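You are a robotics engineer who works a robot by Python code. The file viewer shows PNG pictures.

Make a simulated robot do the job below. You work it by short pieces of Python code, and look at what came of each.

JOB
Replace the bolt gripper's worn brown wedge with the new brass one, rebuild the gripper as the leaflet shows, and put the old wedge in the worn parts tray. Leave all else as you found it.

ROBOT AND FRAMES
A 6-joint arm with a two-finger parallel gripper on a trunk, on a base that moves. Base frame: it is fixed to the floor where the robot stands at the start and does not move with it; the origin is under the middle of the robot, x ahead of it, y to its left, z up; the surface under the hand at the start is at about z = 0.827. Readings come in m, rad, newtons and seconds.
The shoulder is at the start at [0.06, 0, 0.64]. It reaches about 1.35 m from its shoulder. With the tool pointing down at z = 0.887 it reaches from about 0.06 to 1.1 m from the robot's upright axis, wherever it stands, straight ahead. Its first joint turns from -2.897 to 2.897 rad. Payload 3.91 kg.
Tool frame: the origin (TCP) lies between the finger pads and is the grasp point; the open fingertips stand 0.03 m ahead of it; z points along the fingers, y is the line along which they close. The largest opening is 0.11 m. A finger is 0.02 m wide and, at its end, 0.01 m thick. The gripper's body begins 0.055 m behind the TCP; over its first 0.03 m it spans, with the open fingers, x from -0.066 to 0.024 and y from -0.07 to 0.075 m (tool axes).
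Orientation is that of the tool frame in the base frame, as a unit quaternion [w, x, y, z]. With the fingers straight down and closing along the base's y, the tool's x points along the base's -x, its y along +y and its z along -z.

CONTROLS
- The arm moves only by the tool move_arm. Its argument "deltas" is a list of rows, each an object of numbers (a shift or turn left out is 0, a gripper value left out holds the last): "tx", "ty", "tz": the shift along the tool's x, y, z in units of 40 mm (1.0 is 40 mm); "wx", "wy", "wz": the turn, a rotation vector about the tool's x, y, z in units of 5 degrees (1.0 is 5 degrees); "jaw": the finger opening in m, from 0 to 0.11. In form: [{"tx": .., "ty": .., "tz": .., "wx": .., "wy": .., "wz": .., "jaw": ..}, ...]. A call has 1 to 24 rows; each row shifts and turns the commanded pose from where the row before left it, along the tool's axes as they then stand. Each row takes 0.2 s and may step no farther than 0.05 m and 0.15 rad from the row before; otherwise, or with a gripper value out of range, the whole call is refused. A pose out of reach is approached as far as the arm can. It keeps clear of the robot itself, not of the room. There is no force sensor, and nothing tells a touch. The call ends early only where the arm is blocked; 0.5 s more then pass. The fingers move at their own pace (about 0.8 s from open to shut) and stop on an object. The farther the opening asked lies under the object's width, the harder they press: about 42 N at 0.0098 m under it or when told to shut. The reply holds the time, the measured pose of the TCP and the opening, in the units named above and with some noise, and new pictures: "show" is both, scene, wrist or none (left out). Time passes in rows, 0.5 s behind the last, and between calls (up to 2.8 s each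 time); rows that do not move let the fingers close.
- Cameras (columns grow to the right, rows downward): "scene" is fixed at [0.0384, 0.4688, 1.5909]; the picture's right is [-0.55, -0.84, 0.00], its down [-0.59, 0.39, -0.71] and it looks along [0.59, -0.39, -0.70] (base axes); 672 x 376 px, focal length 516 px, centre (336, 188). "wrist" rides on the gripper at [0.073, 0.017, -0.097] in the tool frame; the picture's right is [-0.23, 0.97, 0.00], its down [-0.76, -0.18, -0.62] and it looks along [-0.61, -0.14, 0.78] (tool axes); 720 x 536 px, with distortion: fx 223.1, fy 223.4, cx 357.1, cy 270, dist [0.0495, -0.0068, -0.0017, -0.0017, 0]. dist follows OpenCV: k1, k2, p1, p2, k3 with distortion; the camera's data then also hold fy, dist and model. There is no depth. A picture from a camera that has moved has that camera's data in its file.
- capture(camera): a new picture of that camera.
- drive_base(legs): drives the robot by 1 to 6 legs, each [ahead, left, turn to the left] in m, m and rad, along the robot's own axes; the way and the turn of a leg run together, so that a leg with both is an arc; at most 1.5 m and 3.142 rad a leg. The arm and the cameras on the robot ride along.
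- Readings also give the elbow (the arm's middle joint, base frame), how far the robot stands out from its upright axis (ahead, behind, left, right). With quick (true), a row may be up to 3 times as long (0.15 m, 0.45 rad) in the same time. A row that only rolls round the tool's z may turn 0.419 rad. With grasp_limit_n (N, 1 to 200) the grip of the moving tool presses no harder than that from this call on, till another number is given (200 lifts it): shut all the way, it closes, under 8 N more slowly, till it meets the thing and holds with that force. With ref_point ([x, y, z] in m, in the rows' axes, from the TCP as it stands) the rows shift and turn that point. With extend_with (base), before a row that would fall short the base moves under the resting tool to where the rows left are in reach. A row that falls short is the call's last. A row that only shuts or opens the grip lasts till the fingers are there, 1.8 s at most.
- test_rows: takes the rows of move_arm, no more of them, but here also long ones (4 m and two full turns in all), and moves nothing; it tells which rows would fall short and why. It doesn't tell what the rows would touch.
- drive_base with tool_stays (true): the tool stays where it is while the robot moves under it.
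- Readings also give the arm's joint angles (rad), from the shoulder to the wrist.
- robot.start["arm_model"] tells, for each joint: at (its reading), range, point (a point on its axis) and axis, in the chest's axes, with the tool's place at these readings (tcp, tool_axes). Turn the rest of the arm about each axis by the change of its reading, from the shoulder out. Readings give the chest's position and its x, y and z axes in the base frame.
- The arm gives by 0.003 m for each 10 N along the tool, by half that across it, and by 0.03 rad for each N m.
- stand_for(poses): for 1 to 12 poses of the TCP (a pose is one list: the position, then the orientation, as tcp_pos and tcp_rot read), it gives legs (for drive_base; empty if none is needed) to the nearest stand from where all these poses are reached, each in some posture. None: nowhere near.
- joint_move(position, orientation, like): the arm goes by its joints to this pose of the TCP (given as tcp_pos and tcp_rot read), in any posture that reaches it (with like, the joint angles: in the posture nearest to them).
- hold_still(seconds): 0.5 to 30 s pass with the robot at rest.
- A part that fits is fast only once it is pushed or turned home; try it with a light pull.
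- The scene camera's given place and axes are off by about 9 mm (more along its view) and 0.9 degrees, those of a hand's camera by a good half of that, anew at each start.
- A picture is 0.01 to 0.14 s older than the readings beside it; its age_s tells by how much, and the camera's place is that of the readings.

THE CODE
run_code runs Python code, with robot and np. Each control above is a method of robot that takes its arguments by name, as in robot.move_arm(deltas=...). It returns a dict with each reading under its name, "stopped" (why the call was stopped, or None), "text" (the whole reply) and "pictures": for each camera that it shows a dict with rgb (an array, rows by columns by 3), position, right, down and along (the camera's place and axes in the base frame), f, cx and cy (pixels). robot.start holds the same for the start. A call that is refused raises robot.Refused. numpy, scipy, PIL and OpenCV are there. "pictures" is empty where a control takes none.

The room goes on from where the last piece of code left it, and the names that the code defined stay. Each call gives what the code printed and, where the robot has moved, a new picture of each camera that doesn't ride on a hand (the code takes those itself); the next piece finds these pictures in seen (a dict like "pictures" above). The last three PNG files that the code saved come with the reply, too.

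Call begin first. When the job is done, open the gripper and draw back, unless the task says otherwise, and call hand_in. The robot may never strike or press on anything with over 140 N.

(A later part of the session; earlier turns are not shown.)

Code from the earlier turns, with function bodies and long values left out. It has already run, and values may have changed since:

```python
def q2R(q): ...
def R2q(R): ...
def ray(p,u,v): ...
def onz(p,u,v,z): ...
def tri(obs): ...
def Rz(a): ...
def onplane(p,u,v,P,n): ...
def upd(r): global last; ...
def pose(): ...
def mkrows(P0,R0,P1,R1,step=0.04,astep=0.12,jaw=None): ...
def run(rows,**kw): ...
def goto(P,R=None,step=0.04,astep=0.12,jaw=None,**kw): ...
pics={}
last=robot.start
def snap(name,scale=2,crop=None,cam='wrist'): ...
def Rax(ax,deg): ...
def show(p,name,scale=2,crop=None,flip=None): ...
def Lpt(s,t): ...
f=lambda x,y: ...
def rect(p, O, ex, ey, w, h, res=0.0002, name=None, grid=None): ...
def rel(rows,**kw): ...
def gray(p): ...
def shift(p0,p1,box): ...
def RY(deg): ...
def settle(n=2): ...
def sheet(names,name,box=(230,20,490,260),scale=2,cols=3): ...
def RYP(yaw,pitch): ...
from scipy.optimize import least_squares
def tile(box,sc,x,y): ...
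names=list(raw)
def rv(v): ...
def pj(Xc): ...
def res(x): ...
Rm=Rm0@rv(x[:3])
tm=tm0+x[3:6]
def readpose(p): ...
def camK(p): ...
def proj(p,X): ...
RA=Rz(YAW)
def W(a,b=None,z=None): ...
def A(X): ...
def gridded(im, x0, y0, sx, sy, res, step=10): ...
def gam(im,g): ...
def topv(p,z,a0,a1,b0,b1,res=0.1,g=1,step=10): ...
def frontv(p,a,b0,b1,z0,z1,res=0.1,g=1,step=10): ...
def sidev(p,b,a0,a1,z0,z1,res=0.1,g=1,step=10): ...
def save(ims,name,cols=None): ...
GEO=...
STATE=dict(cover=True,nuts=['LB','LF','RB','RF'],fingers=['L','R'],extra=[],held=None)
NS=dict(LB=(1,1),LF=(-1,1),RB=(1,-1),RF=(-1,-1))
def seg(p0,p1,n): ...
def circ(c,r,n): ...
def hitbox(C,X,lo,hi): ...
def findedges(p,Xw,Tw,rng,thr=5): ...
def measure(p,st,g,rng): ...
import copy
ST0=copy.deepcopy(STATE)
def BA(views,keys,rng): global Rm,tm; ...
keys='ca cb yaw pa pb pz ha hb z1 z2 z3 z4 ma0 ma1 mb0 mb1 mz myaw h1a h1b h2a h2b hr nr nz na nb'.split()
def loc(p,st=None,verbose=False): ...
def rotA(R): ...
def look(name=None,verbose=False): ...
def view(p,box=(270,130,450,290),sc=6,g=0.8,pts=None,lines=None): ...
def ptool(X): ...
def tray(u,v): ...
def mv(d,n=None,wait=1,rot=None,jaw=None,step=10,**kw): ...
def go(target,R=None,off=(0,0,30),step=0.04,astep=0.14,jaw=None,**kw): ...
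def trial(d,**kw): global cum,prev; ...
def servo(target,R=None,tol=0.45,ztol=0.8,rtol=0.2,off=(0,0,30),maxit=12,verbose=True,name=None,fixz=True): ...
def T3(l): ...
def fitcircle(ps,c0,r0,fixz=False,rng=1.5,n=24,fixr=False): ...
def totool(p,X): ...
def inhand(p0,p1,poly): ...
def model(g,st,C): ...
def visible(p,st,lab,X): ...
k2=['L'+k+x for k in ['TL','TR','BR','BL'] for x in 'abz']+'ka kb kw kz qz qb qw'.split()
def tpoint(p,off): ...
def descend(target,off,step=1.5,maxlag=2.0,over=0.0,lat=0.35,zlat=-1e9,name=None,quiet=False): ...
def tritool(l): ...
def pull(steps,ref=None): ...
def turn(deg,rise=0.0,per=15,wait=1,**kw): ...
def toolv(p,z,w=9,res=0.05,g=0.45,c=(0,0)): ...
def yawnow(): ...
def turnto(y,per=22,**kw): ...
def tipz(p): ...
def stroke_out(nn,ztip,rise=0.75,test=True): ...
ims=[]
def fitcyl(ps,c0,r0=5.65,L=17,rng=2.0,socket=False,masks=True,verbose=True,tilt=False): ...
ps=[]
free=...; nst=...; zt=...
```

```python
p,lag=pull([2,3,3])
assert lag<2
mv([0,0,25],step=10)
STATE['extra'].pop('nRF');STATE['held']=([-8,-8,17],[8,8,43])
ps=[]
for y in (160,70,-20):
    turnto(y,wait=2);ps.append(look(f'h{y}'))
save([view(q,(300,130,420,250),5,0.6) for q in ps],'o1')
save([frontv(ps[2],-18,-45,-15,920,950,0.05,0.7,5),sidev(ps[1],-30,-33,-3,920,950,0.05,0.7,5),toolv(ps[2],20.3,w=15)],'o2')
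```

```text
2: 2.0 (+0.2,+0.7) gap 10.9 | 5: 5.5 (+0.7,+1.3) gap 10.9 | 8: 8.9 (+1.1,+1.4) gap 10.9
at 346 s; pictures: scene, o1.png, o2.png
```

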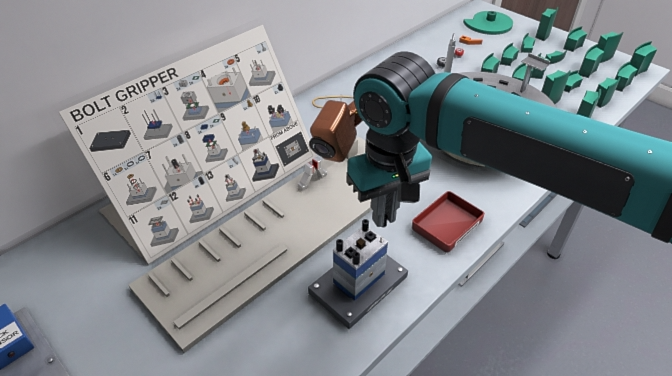

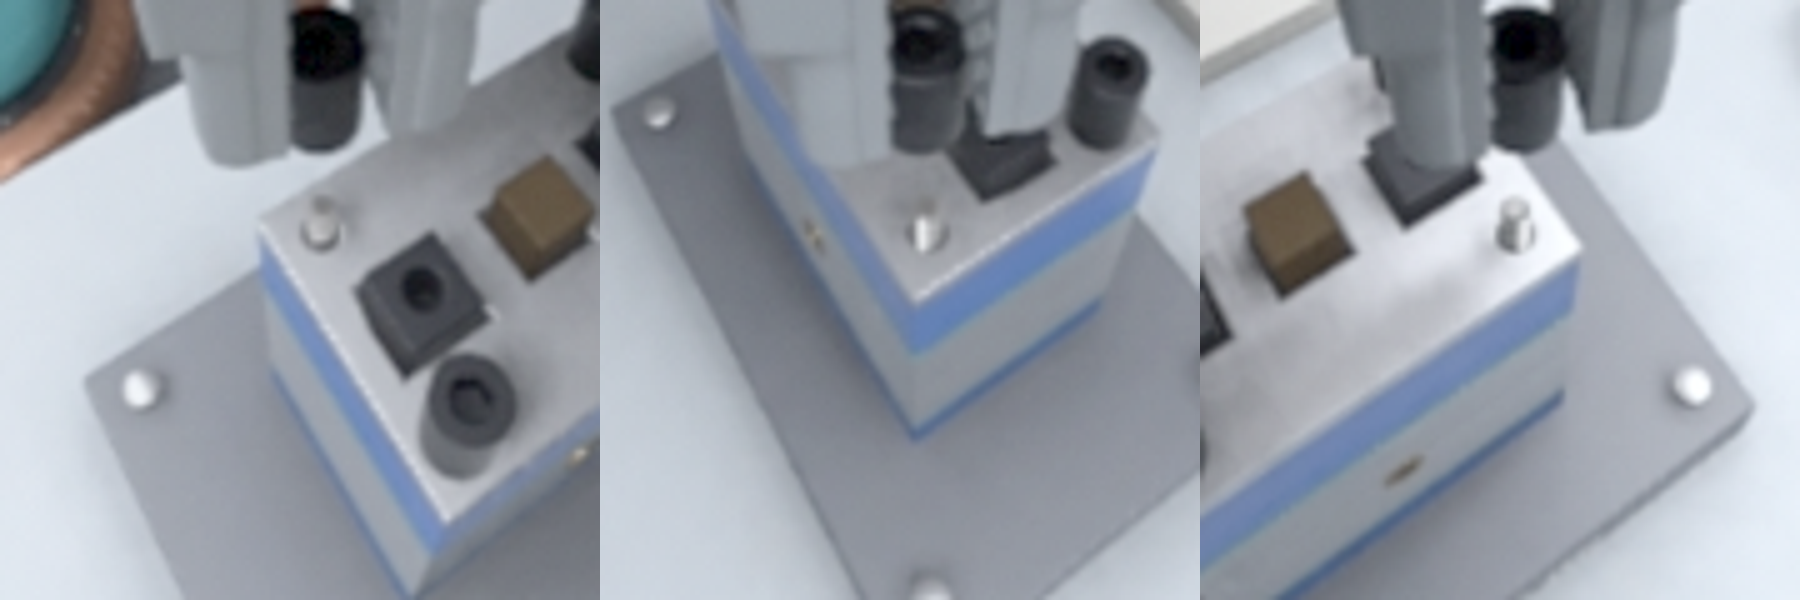

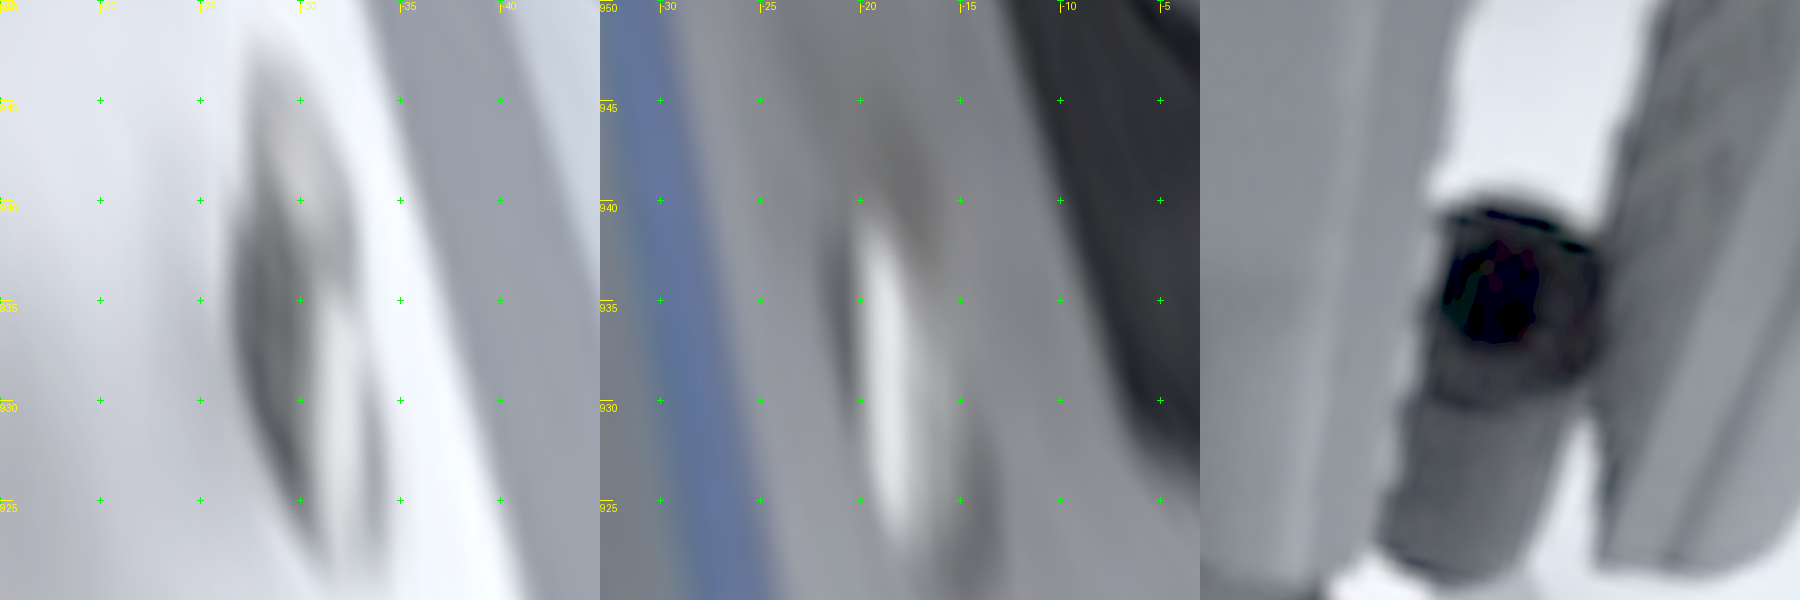

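```python
PARK=dict(RF=(135,-60),RB=(135,-100),LF=(135,-140),LB=(180,-80))
def park_nut(nn,zb):
    a,b=PARK[nn];off=(0,0,zb)
    turnto(0)
    P=tipz(look());
    go([a,b,max(P[2],975)],RY(0));go([a,b,850],RY(0),off=off,step=0.03)
    servo([a,b,841],RY(0),off=off,tol=1.5,ztol=1.0,maxit=4)
    p,lag=descend([a,b,834.8],off,step=1.5,maxlag=1.2,over=2.0,lat=0)
    if lag>0.8: mv([0,0,lag-0.6],wait=1)
    run([{'jaw':0.014}]*2+[{'jaw':0.022}]*2);STATE['held']=None
    STATE['extra']['n'+nn]=([a-8,b-8,835],[a+8,b+8,857])
    mv([0,0,25],step=8,wait=2);p=look('park'+nn)
    x=fitcyl([p],[a,b,854.6]);return p
p=park_nut('RF',39.6)
save(view(p,(300,130,420,250),5,0.6),'o1')
```

```text
servo 1 ok at [136.27 -60.73 841.  ] err [-1.27  0.73 -0.  ] yaw,lean [ 0.22 -0.19 -0.06] n 11 mad 0.05 gap 0.0109
136.1,-61.2,839.8(+0.3) | 136.5,-61.3,838.2(+0.2) | 137.5,-61.0,836.1(-0.4) | 137.0,-60.0,835.0(+0.0) | 137.4,-60.1,834.6(+1.1) | 137.3,-60.0,834.8(+2.0) | LAG lean [ 0.19 -0.01 -0.05] n 10 sd [0.54 0.2  0.27]
nut top [138.15 -60.03 853.61] r 5.65 lean [0. 0.] n 29 mad 0.06
at 358 s; pictures: scene, o1.png
```

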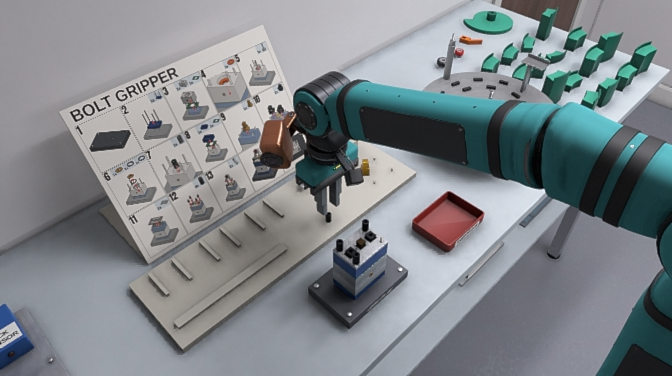

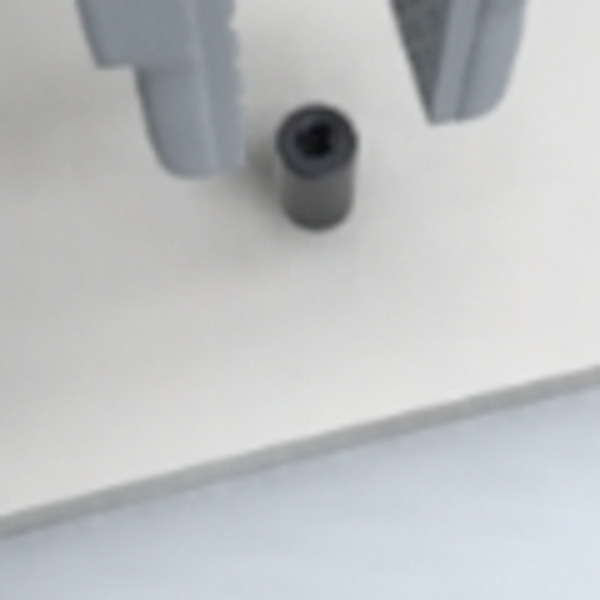

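```python
def approach_nut(nn,yaw=-158,ztip=941):
    a,b=NS[nn][0]*18,NS[nn][1]*30
    P=tipz(look());go([P[0],P[1],max(P[2],985)],step=0.035)
    go([a,b,985],jaw=0.021);turnto(yaw)
    go([a,b,960],RY(yaw));servo([a,b,958],RY(yaw),tol=1.2,ztol=2,maxit=4)
    mv([0,0,ztip-958],step=6)
    if nn in STATE['nuts']: STATE['nuts'].remove(nn)
    STATE['extra']['n'+nn]=([a-7,b-7,931],[a+7,b+7,957])
approach_nut('RB',-150)
servo([18,-30,941],RY(-150),maxit=5)
turn(3,wait=2);pa=look()
run([{'jaw':0.0}]*3);p1=look('nRB1');y0=rotA(p1['T'][1])[0];print('before/after grip',rotA(pa['T'][1])[0].round(2),y0.round(2));c=0;log=[]
for d in [0.5]*6+[1,1,2,3,5,10]:
    turn(d,wait=2);c+=d;p=look();log.append(f"{c}:{rotA(p['T'][1])[0]-y0-c:+.2f}")
print(log)
turn(168-yawnow(),0.6,per=16,wait=2);print(tipz(look()),tipz(p1))
```

```text
servo 1 ok at [ 17.01 -30.3  958.53] err [ 0.99  0.3  -0.53] yaw,lean [-149.91   -0.13    0.08] n 197 mad 0.17 gap 0.0218
servo 1 ok at [ 17.68 -29.76 941.52] err [ 0.32 -0.24 -0.52] yaw,lean [-149.91   -0.11    0.11] n 167 mad 0.19 gap 0.0218
before/after grip -146.99 -146.94
['0.5:-0.07', '1.0:-0.15', '1.5:-0.26', '2.0:-0.38', '2.5:-0.37', '3.0:-0.42', '4.0:-0.19', '5.0:-0.25', '7.0:-0.30', '10.0:-0.37', '15.0:-0.50', '25.0:-0.37']
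[ 16.9278 -29.9642 942.1742] [ 17.5644 -30.1519 941.088 ]
at 380 s; pictures: scene
```

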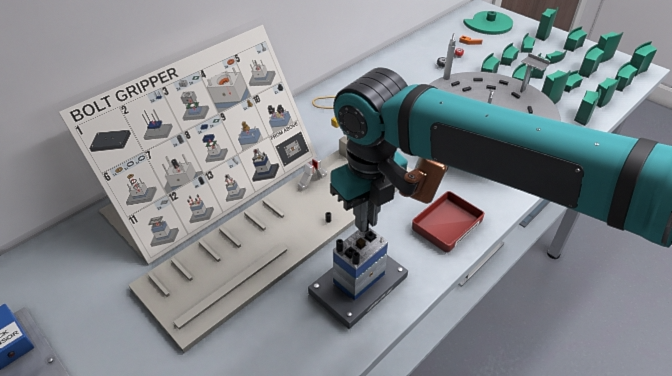

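```python
zt=941.6;nst=0
for i in range(5):
    free,dz=stroke_out('RB',zt,test=i>=2);zt+=0.72;nst+=1
    if free: break
print(free,nst)
save(view(pics['s_pull'],(300,160,420,270),5,0.5),'o1')
```

```text
open [ 17.7 -30.6 941.8] grip [ 17.8 -30.4 941.5] end [ 17.4 -29.9 941.9] yaw 167.9 gap 10.6
open [ 17.7 -29.6 941.6] grip [ 17.9 -30.1 941.4] end [ 18.4 -29.6 942.2] yaw 168.1 gap 10.9
open [ 18.5 -29.9 942.6] grip [ 18.3 -29.7 942.4] end [ 18.6 -29.7 943.2] yaw 168.0 gap 10.9 pull 0.08
open [ 18.3 -30.5 943.5] grip [ 18.1 -30.2 943.6] end [ 18.1 -29.8 944.2] yaw 168.0 gap 10.7 pull 3.15
True 4
at 429 s; pictures: scene, o1.png
```

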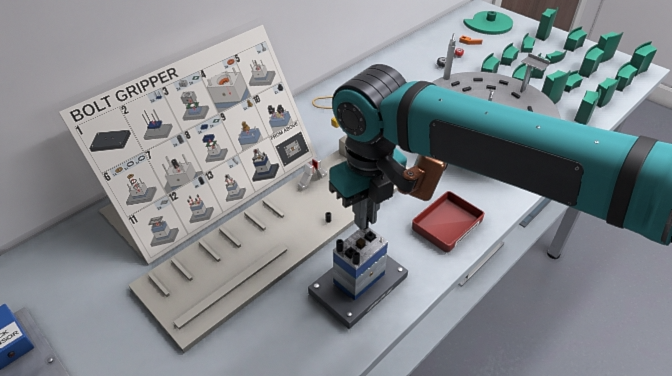

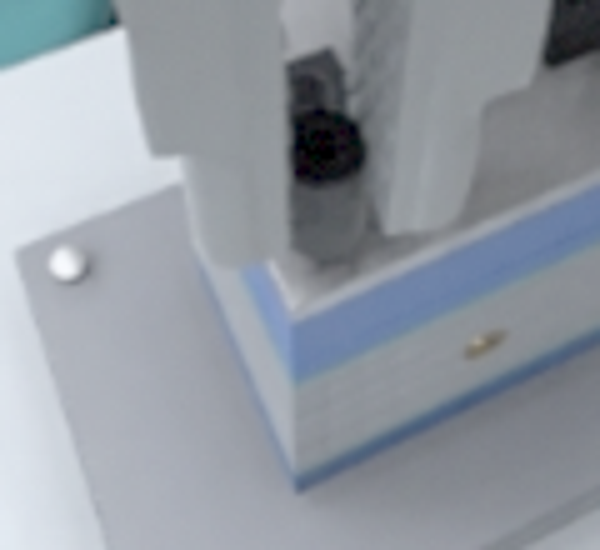

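```python
def takeoff(nn):
    p,lag=pull([3,3,3]);assert lag<2
    mv([0,0,25],step=10)
    STATE['extra'].pop('n'+nn);STATE['held']=([-8,-8,17],[8,8,43])
takeoff('RB');pA=park_nut('RB',39.8)
def unscrew(nn):
    approach_nut(nn);zt=941
    for i in range(6):
        free,dz=stroke_out(nn,zt,test=i>=3);zt+=0.72
        if free: break
    print(free,i+1);return free
free=unscrew('LF')
save([view(pA,(270,130,450,250),5,0.6),view(pics['s_pull'],(300,160,420,270),5,0.5)],'o1')
```

```text
3: 2.1 (-0.3,-0.1) gap 10.7 | 6: 4.9 (+0.5,+0.1) gap 10.7 | 9: 7.3 (-0.0,-0.1) gap 10.7
servo 1 ok at [ 134.76 -101.09  840.63] err [0.24 1.09 0.37] yaw,lean [-0.09 -0.18  0.08] n 9 mad 0.02 gap 0.0107
134.3,-100.9,839.4(+0.3) | 134.3,-101.5,838.3(+0.7) | 133.5,-101.7,836.9(+0.8) | 133.7,-101.7,836.9(+2.3) | LAG lean [-0.11 -0.16  0.03] n 8 sd [0.55 0.47 0.36]
nut top [ 131.61 -101.04  856.3 ] r 5.65 lean [-0. -0.] n 26 mad 0.05
servo 3 ok at [-17.99  30.41 958.33] err [-0.01 -0.41 -0.33] yaw,lean [-157.8     0.21   -0.06] n 135 mad 0.20 gap 0.0218
open [-17.9  30.2 941.1] grip [-17.7  29.8 941.1] end [-17.7  29.8 942. ] yaw 167.8 gap 10.8
open [-17.9  30.  941.8] grip [-18.   30.3 941.9] end [-17.7  29.7 941.8] yaw 168.0 gap 10.7
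open [-17.5  29.8 942.1] grip [-17.9  30.2 941.6] end [-17.3  29.8 941.7] yaw 167.8 gap 11.3
open [-17.8  29.5 942.4] grip [-18.6  29.9 942.4] end [-18.8  30.  942.8] yaw 168.1 gap 10.9 pull 0.46
open [-17.9  29.4 943.7] grip [-18.1  30.  943.9] end [-17.9  29.6 943.8] yaw 168.1 gap 11.0 pull 2.95
True 5
at 507 s; pictures: scene, o1.png
```

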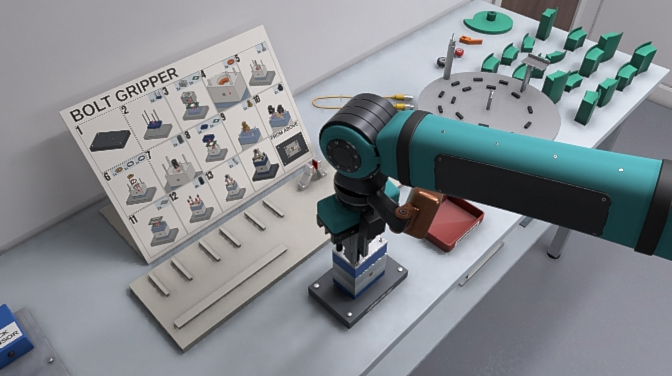

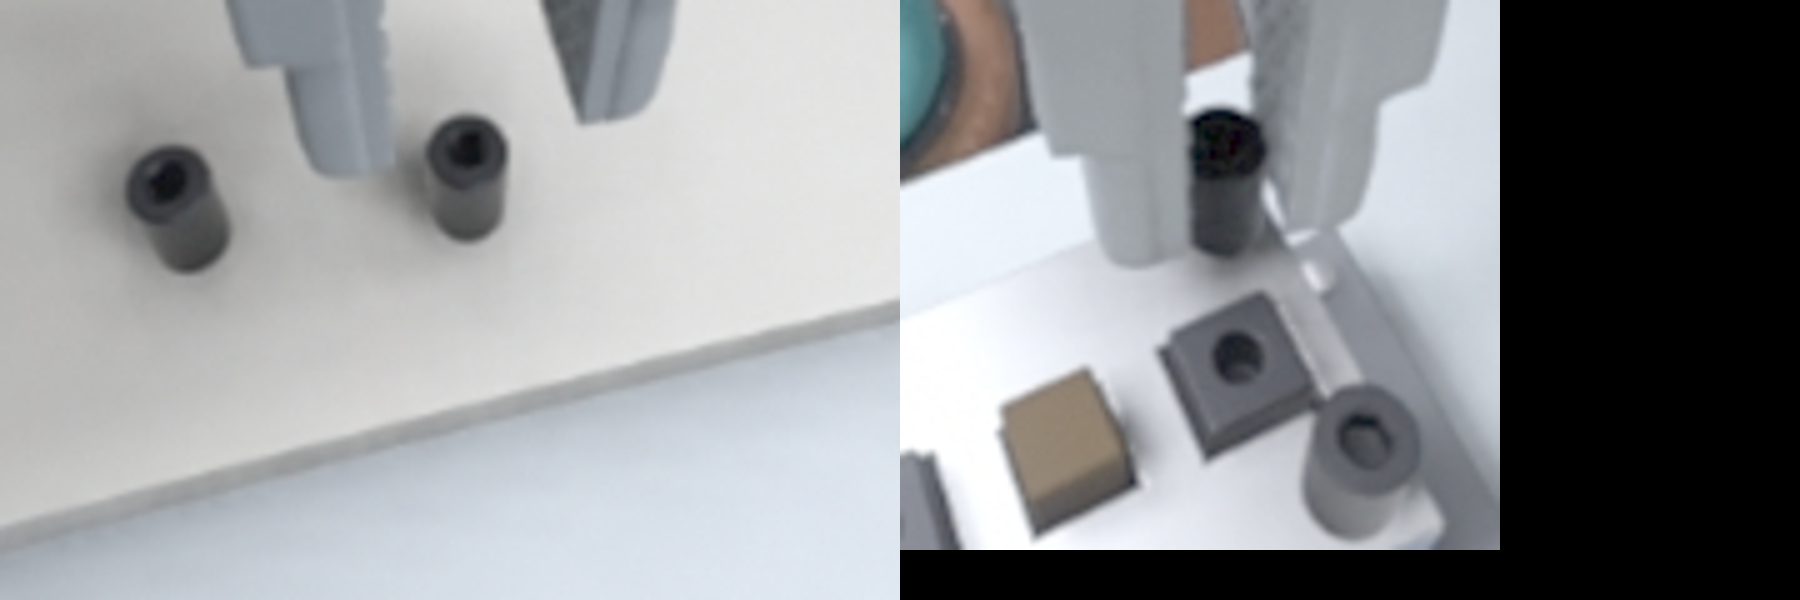

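```python
takeoff('LF');pA=park_nut('LF',40.5)
free=unscrew('LB')
save([view(pA,(270,130,450,250),5,0.6),view(pics['s_pull'],(300,160,420,270),5,0.5)],'o1')
```

```text
3: 3.1 (+0.2,-0.4) gap 11.0 | 6: 6.0 (-0.2,-0.4) gap 11.0 | 9: 9.0 (+1.1,-1.1) gap 11.0
servo 4 NOT OK at [ 135.05 -138.89  839.93] err [-0.05 -1.11  1.07] yaw,lean [ 0.22 -0.   -0.21] n 11 mad 0.05 gap 0.011
135.8,-139.5,838.7(+0.3) | 135.8,-138.7,836.3(-0.6) | 135.3,-139.3,834.5(-0.9) | 136.6,-138.3,834.3(+0.4) | 135.6,-139.5,833.0(+0.2) lean [ 0.21  0.09 -0.29] n 10 sd [0.55 0.45 0.38]
nut top [ 134.75 -138.72  854.89] r 5.65 lean [0. 0.] n 28 mad 0.06
servo 2 ok at [ 17.64  29.83 957.99] err [0.36 0.17 0.01] yaw,lean [-158.04   -0.01   -0.16] n 133 mad 0.14 gap 0.0216
open [ 18.6  30.2 941.7] grip [ 18.5  30.2 942.1] end [ 18.4  30.2 942. ] yaw 168.4 gap 10.7
open [ 18.   30.9 942.2] grip [ 17.9  30.1 941.5] end [ 17.7  30.3 942.6] yaw 167.9 gap 10.8
open [ 18.5  30.2 942.7] grip [ 18.3  30.6 943. ] end [ 18.   30.2 943.1] yaw 167.9 gap 11.1
open [ 18.   30.6 943.2] grip [ 18.   30.5 943.5] end [ 17.8  30.3 944. ] yaw 168.1 gap 10.7 pull 0.14
open [ 18.2  29.8 944.3] grip [ 17.9  30.2 944.3] end [ 17.7  30.5 944.5] yaw 168.2 gap 11.0 pull 1.71
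True 5
at 590 s; pictures: scene, o1.png
```

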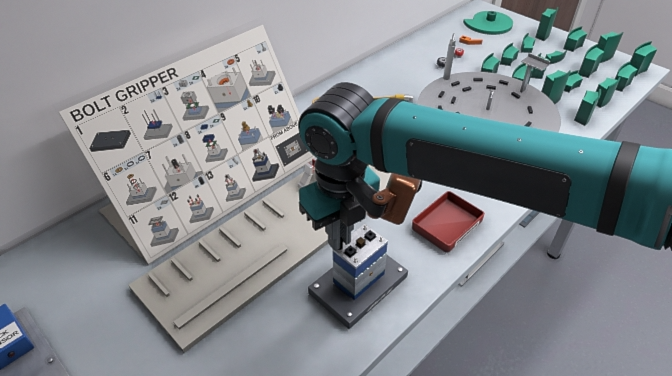

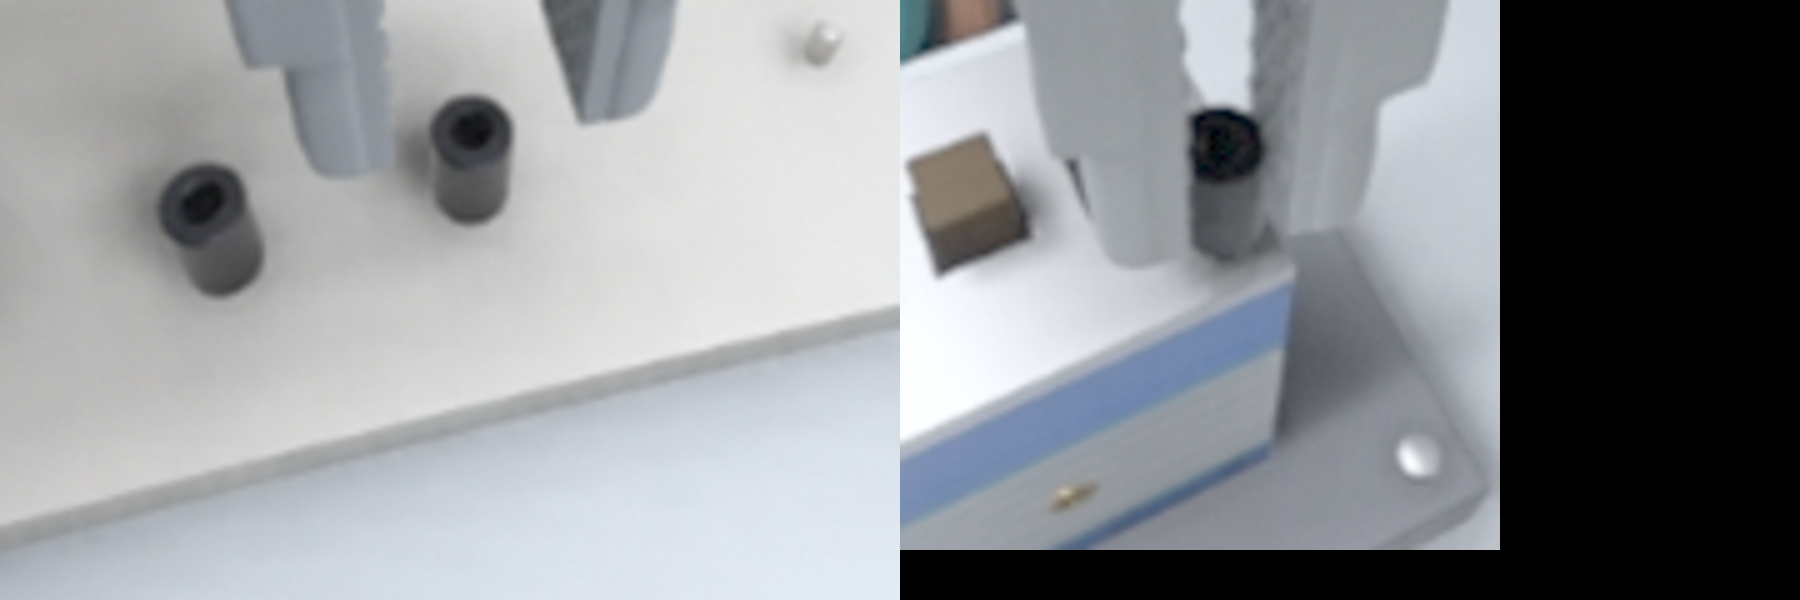

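```python
_model2=model
def model(g,st,C):
    lab,X,T=_model2(g,st,C)
    if (105-C[0])/abs(C[2]-835)>0.22:
        x,t=seg([g['ma0'],-286,g['mz']],[g['ma0'],286,g['mz']],90)
        lab=np.concatenate([lab,['mat']*len(x)]);X=np.vstack([X,x]);T=np.vstack([T,t])
    return lab,X,T
takeoff('LB');pA=park_nut('LB',40.3)
P=tipz(look());go([P[0],P[1],990],step=0.035)
go([0,0,985],RY(0),jaw=0.07);mv([0,0,-20],wait=2);p0=look('k0',True)
turnto(90,wait=2);p1=look('k1',True)
turnto(-90,wait=2);p2=look('k2',True)
save([view(pA,(270,130,450,250),4,0.6)]+[topv(q,930.8,-35,35,-45,45,0.1,0.8) for q in (p0,p1,p2)],'o1',2)
```

```text
3: 2.5 (+0.1,+0.4) gap 11.0 | 6: 5.8 (+0.5,+0.5) gap 11.0 | 9: 10.0 (+0.4,+0.2) gap 11.0
servo 1 ok at [180.65 -79.44 841.18] err [-0.65 -0.56 -0.18] yaw,lean [-0.14 -0.11 -0.02] n 63 mad 0.06 gap 0.011
181.6,-79.3,839.7(+0.0) | 181.9,-79.1,839.2(+1.1) | 182.4,-79.0,837.7(+1.0) | 181.8,-78.8,836.3(+1.1) | 182.1,-78.7,834.8(+1.1) | 182.1,-78.6,834.8(+2.0) | LAG lean [-0.16 -0.13 -0.02] n 57 sd [0.07 0.19 0.1 ]
nut top [169.82 -77.09 873.54] r 5.65 lean [-0. -0.] n 12 mad 0.05
loc n 180 mad 0.18 sd [0.14 0.1  0.22] corr [ 0.49 -1.09 -0.77 -0.67 -0.11  0.93]
TCP [  0.17   0.82 995.45] yaw,lean [-0.12  0.15  0.24] gap 0.0702
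loc n 191 mad 0.24 sd [0.13 0.14 0.17] corr [ 0.5  -2.44  0.29 -0.91 -0.34  0.68]
TCP [ -0.23   0.97 994.68] yaw,lean [89.83  0.31  0.14] gap 0.0702
loc n 189 mad 0.36 sd [0.1  0.14 0.21] corr [-0.09 -2.13 -1.88 -0.6   0.16  0.22]
TCP [ -0.25   3.09 994.03] yaw,lean [-90.33   0.25   0.09] gap 0.0702
at 614 s; pictures: scene, o1.png
```

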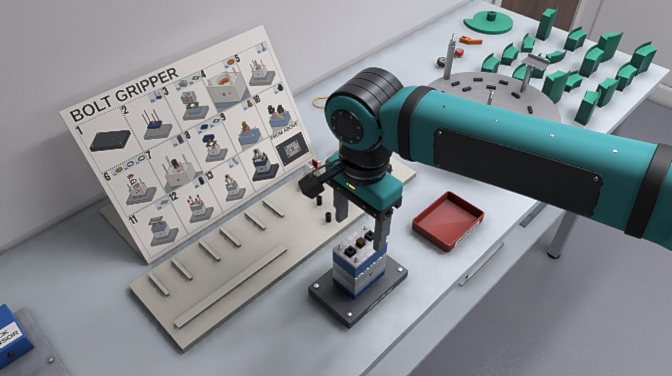

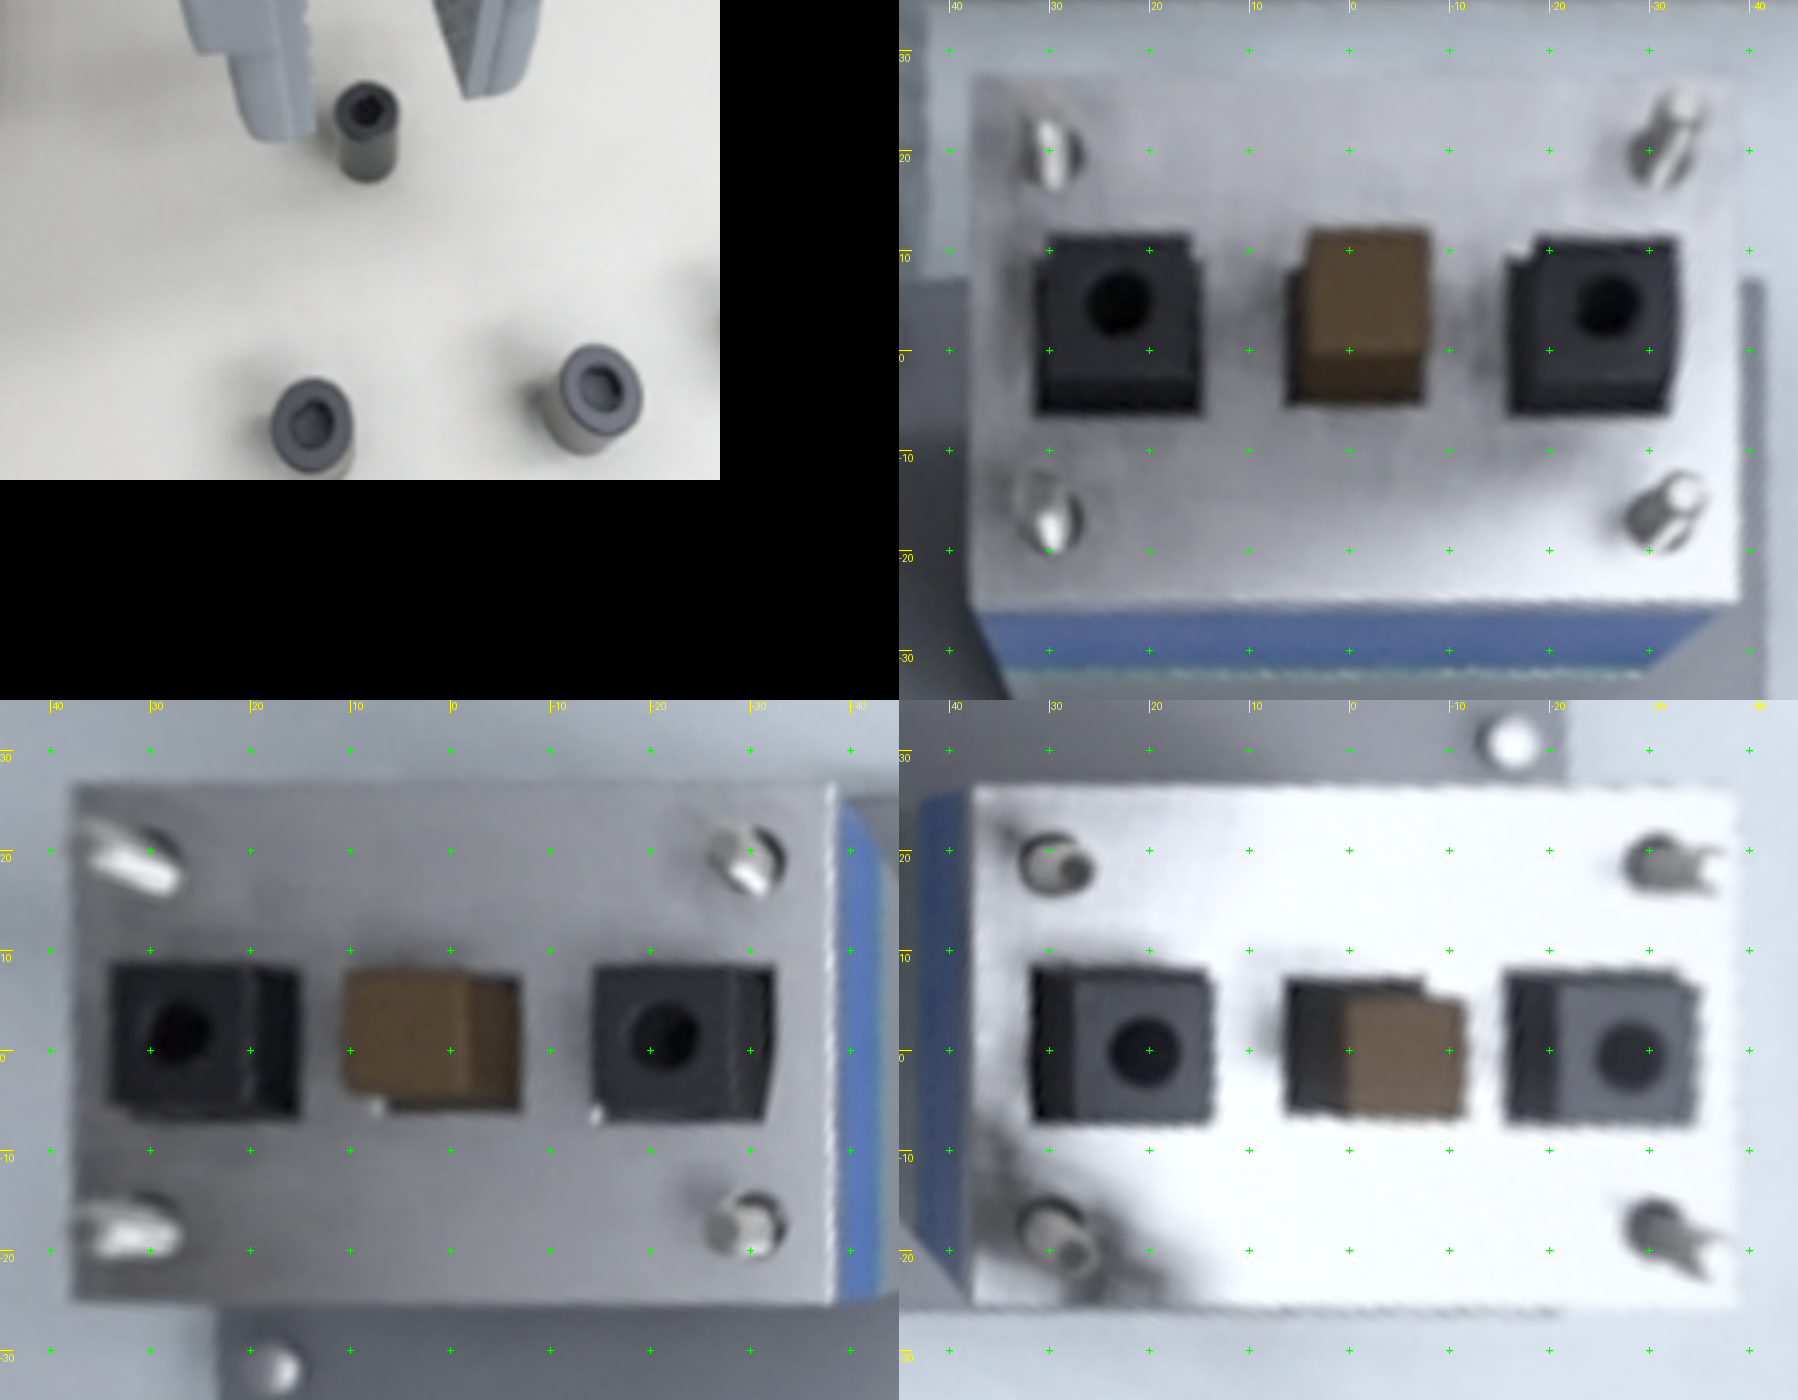

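```python
mv([0,0,25],wait=0);turnto(0)
ps=[]
for nm,yaw,pitch in [('k3',0,45),('k4',60,35),('k5',-60,35)]:
    R=RYP(yaw,pitch); P=W(0,0,925)-R@np.array([0.025,0,0.09])
    goto(P,R,astep=0.13); settle(); ps.append(look(nm,True))
save([frontv(pics['k3'],-26,-45,45,890,950,0.1),frontv(pics['c12'],-26,-45,45,890,950,0.1),sidev(pics['k4'],-38,-45,45,890,950,0.1),sidev(pics['k5'],38,-45,45,890,950,0.1)],'o1',2)
save([view(q,(270,100,450,260),3,0.8,pts=q['edges'][0]) for q in ps],'o2')
```

```text
at [0.4149 0.1399 1.0083] err mm [ 0.5714 -0.9462  1.9827] rot err deg [-0.01 -0.04 -0.07] gap 0.0702
loc n 212 mad 0.22 sd [0.16 0.11 0.11] corr [-1.02 -0.29 -0.31 -1.04  0.72 -0.59]
TCP [ -47.18    0.25 1007.51] yaw,lean [-0.19 40.46 -0.22] gap 0.0702
at [0.4508 0.121  1.0121] err mm [ 1.314   0.5241 -0.9631] rot err deg [-0.05  0.01 -0.19] gap 0.0702
loc n 215 mad 0.24 sd [0.14 0.13 0.15] corr [ 0.88 -0.42  0.6  -1.17 -0.18 -1.  ]
TCP [ -15.41  -25.55 1010.93] yaw,lean [59.74 16.58 28.39] gap 0.0702
at [0.4377 0.1723 1.0132] err mm [-1.0318 -1.0344  0.1369] rot err deg [ 0.15 -0.19 -0.09] gap 0.0702
loc n 220 mad 0.33 sd [0.16 0.14 0.18] corr [ 0.81 -1.28 -1.29 -0.68  0.32 -0.9 ]
TCP [ -17.19   26.89 1012.18] yaw,lean [-60.08  16.48 -28.42] gap 0.0702
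at 628 s; pictures: scene, o1.png, o2.png
```

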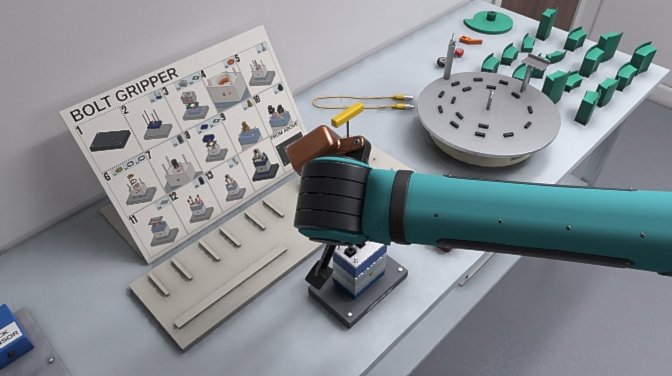

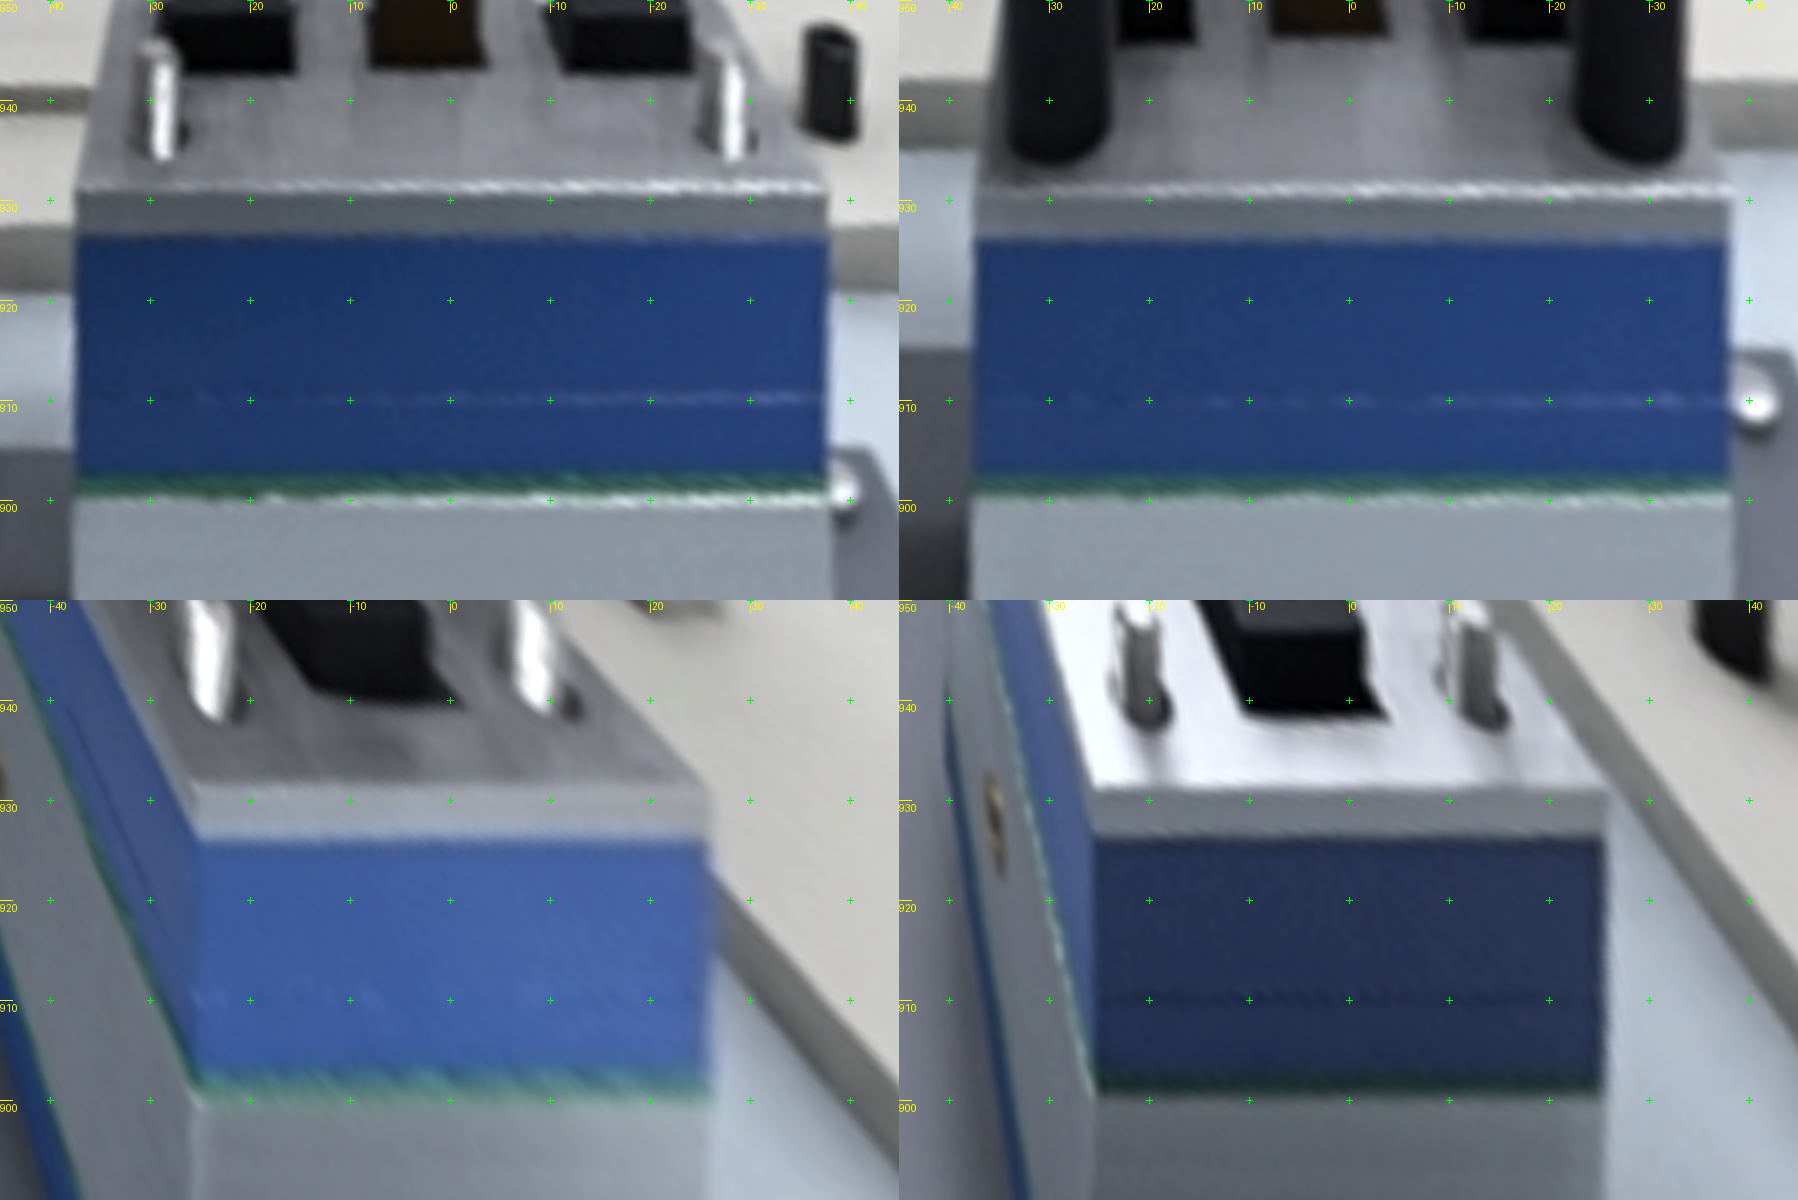

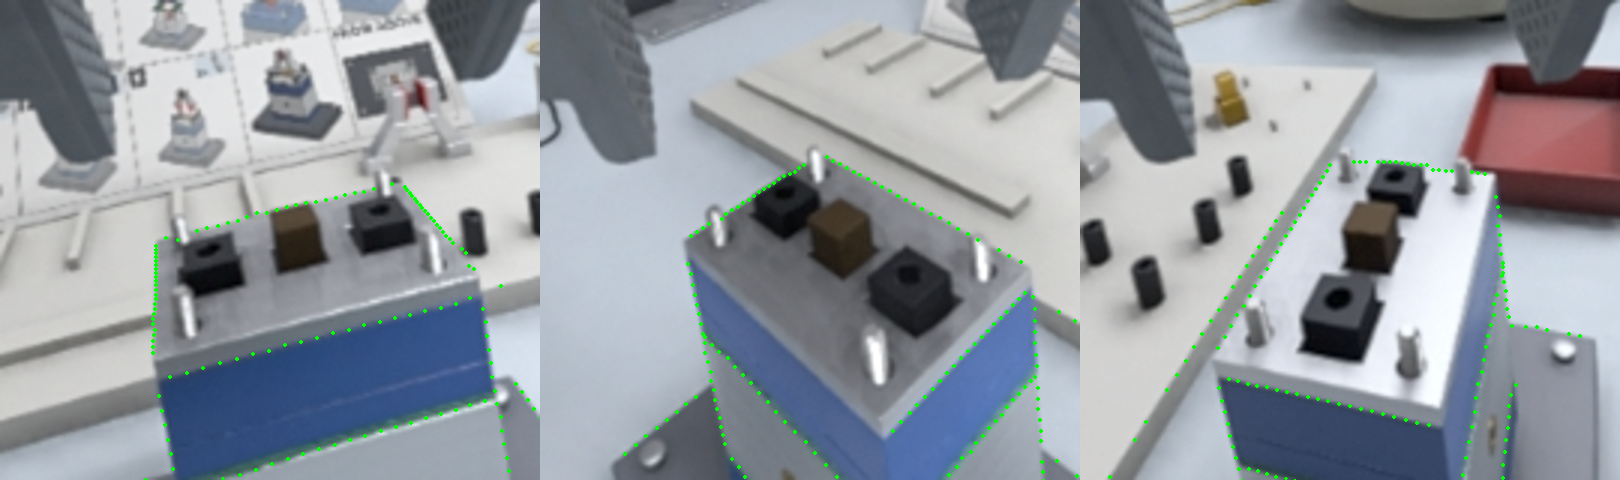

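```python
LOOSE=['Ca','Cb','Cy','Ba','Bb','By','Ga','Gb','Gy']
for k_ in LOOSE: GEO[k_]=0.0
_model3=model
def loosen(g,lab,X):
    X=X.copy();body=np.isin(lab,['top','z1','z2','z3','vert'])
    for pre,m in [('C',X[:,2]>928),('B',(X[:,2]<=928)&(X[:,2]>902)),('G',X[:,2]<=902)]:
        m=m&body;a,b=X[m,0].copy(),X[m,1].copy();y=g[pre+'y']/40
        X[m,0]=a+g[pre+'a']-y*b;X[m,1]=b+g[pre+'b']+y*a
    return X
def model(g,st,C):
    lab,X,T=_model3(g,st,C);return lab,loosen(g,lab,X),T
def loc(p,st=None,verbose=False):
    st=copy.deepcopy(st or STATE);p['st']=st
    P0,R0=readpose(p);p['T']=(P0,R0);d=np.zeros(15);g=dict(GEO);ls=st.get('loose',0.3)
    for rng in (3.5,2,1.5):
        C,idx,q,n,w0,lab=measure(p,st,g,rng)
        if len(idx)<8: p['q']=(0,9,np.ones(3)*.55);p['edges']=(q,np.zeros(len(q)));return p
        X0=_model3(GEO,st,C)[1][idx]
        def F(d):
            R=rv(d[:3]*1e-3)@R0;P=P0+d[3:6]*1e-3
            X=W(loosen({k:GEO[k]+v for k,v in zip(LOOSE,d[6:])},lab,X0))
            return ((pj((X-P-R@tm)@(R@Rm))-q)*n).sum(1)
        for it in range(4):
            r0=F(d);J=np.array([(F(d+0.01*e)-r0)/0.01 for e in np.eye(15)]).T
            sc=1.0 if (rng>3 and it<3) else 0.3
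            w=w0**2/(1+(r0/sc)**2)/0.5**2;pw=np.array([1/1.0**2]*3+[1/0.55**2]*3+[1/ls**2]*9)
            H=J.T@(J*w[:,None])+np.diag(pw);d=d-np.linalg.solve(H,J.T@(w*r0)+pw*d)
        p['T']=(P0+d[3:6]*1e-3,rv(d[:3]*1e-3)@R0);g.update({k:GEO[k]+v for k,v in zip(LOOSE,d[6:])})
    p['q']=(len(idx),float(np.median(np.abs(F(d)))),np.sqrt(np.diag(np.linalg.inv(H)))[3:6]);p['edges']=(q,F(d));p['loose']=np.array([g[k] for k in LOOSE])
    if verbose: print('loc n',p['q'][0],'mad %.2f'%p['q'][1],'sd',p['q'][2].round(2),'corr',d[:6].round(2),'loose',p['loose'].round(2))
    return p
def BAk(views,keys,rngs=(2,1.5)):
    global Rm,tm
    sv=(Rm.copy(),tm.copy())
    for rng in rngs: ms,allr,sd=BA(views,keys,rng)
    print({k:round(float(GEO[k]),2) for k in keys},sd[6:6+len(keys)].round(2))
    Rm,tm=sv
    for n in views: loc(pics[n],pics[n].get('st',ST0))
# whole calibration again, now with the close views (nuts still tight)
vs=names+['fR_open','fR_up','jr1','jr2','fL_open','fL_up','jl1','jl2','x','x2','x3','nRF0','fL_park_open']
for rng in (1.5,): ms,allr,sd=BA(vs,keys+k2,rng)
print({k:round(float(GEO[k]),2) for k in keys+k2})
BAk(['k0','k1','k2','k3','k4','k5'],LOOSE)
for n in ['k0','k1','k2','k3','k4','k5']: loc(pics[n],pics[n]['st'],True)
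```

```text
n 6899 mad 0.105 mount [ 3.82  0.66 -2.18 -4.16  0.08 -0.33] sd [0.41 0.38 0.34 0.14 0.12 0.41] ds sd [0.5  0.52 0.49 0.35 0.45 0.33]
{'ca': 0.29, 'cb': 0.05, 'yaw': 0.07, 'pa': 49.98, 'pb': 74.81, 'pz': 839.97, 'ha': 25.85, 'hb': 37.93, 'z1': 855.1, 'z2': 900.51, 'z3': 926.25, 'z4': 930.82, 'ma0': 105.18, 'ma1': 274.91, 'mb0': -289.54, 'mb1': 290.31, 'mz': 834.43, 'myaw': 0.05, 'h1a': 240.0, 'h1b': -84.7, 'h2a': 239.99, 'h2b': -139.69, 'hr': 3.2, 'nr': 5.71, 'nz': 950.41, 'na': 17.95, 'nb': 29.97, 'LTLa': 332.18, 'LTLb': -93.82, 'LTLz': 886.06, 'LTRa': 332.09, 'LTRb': -166.2, 'LTRz': 886.01, 'LBRa': 308.12, 'LBRb': -166.24, 'LBRz': 844.15, 'LBLa': 308.07, 'LBLb': -93.91, 'LBLz': 844.16, 'ka': 250.25, 'kb': -229.8, 'kw': 15.1, 'kz': 874.4, 'qz': 842.27, 'qb': 0.29, 'qw': 2.93}
n 1289 mad 0.154 mount [-0.09  0.62 -1.48 -3.01  0.36  0.01] sd [0.86 0.84 0.61 0.29 0.29 0.25] ds sd [0.51 0.33 0.47 0.29 0.25 0.21]
n 1291 mad 0.139 mount [-0.34  0.96 -1.58 -2.99  0.27  0.07] sd [0.84 0.83 0.6  0.29 0.28 0.25] ds sd [0.56 0.26 0.37 0.3  0.26 0.23]
{'Ca': 1.13, 'Cb': -0.67, 'Cy': -0.09, 'Ba': 0.82, 'Bb': -0.57, 'By': -0.05, 'Ga': 0.61, 'Gb': -0.57, 'Gy': -0.02} [0.09 0.1  0.09 0.13 0.11 0.12 0.1  0.09 0.07]
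loc n 192 mad 0.13 sd [0.21 0.16 0.22] corr [ 0.15 -0.89 -0.51  0.27 -0.38 -0.53] loose [ 1.22 -0.71 -0.03  1.01 -0.53  0.03  0.53 -0.66  0.06]
loc n 208 mad 0.10 sd [0.15 0.15 0.2 ] corr [ 0.5  -0.2   0.08 -0.04 -0.06  0.02] loose [ 1.01 -0.34 -0.07  0.8  -0.57 -0.07  0.54 -0.49 -0.02]
loc n 201 mad 0.12 sd [0.13 0.17 0.19] corr [-0.13  0.13 -0.8   0.3   0.04 -0.09] loose [ 0.96 -0.77 -0.17  0.84 -0.51 -0.09  0.51 -0.49  0.02]
loc n 243 mad 0.16 sd [0.24 0.16 0.12] corr [ 0.33 -1.85 -0.2  -0.34  0.08 -0.29] loose [ 1.46 -0.83 -0.05  1.13 -0.84 -0.18  0.93 -0.68  0.05]
loc n 223 mad 0.12 sd [0.21 0.26 0.22] corr [ 0.9   0.03 -0.06 -0.22 -0.59 -0.56] loose [ 1.29 -0.41 -0.03  1.08 -0.37 -0.09  0.65 -0.56 -0.04]
loc n 233 mad 0.15 sd [0.22 0.21 0.21] corr [ 0.53 -1.09 -0.78  0.09  0.28 -0.28] loose [ 1.43 -0.88 -0.11  0.99 -0.85 -0.05  0.66 -0.73  0.05]
at 628 s; pictures: none, as the robot has not moved
```

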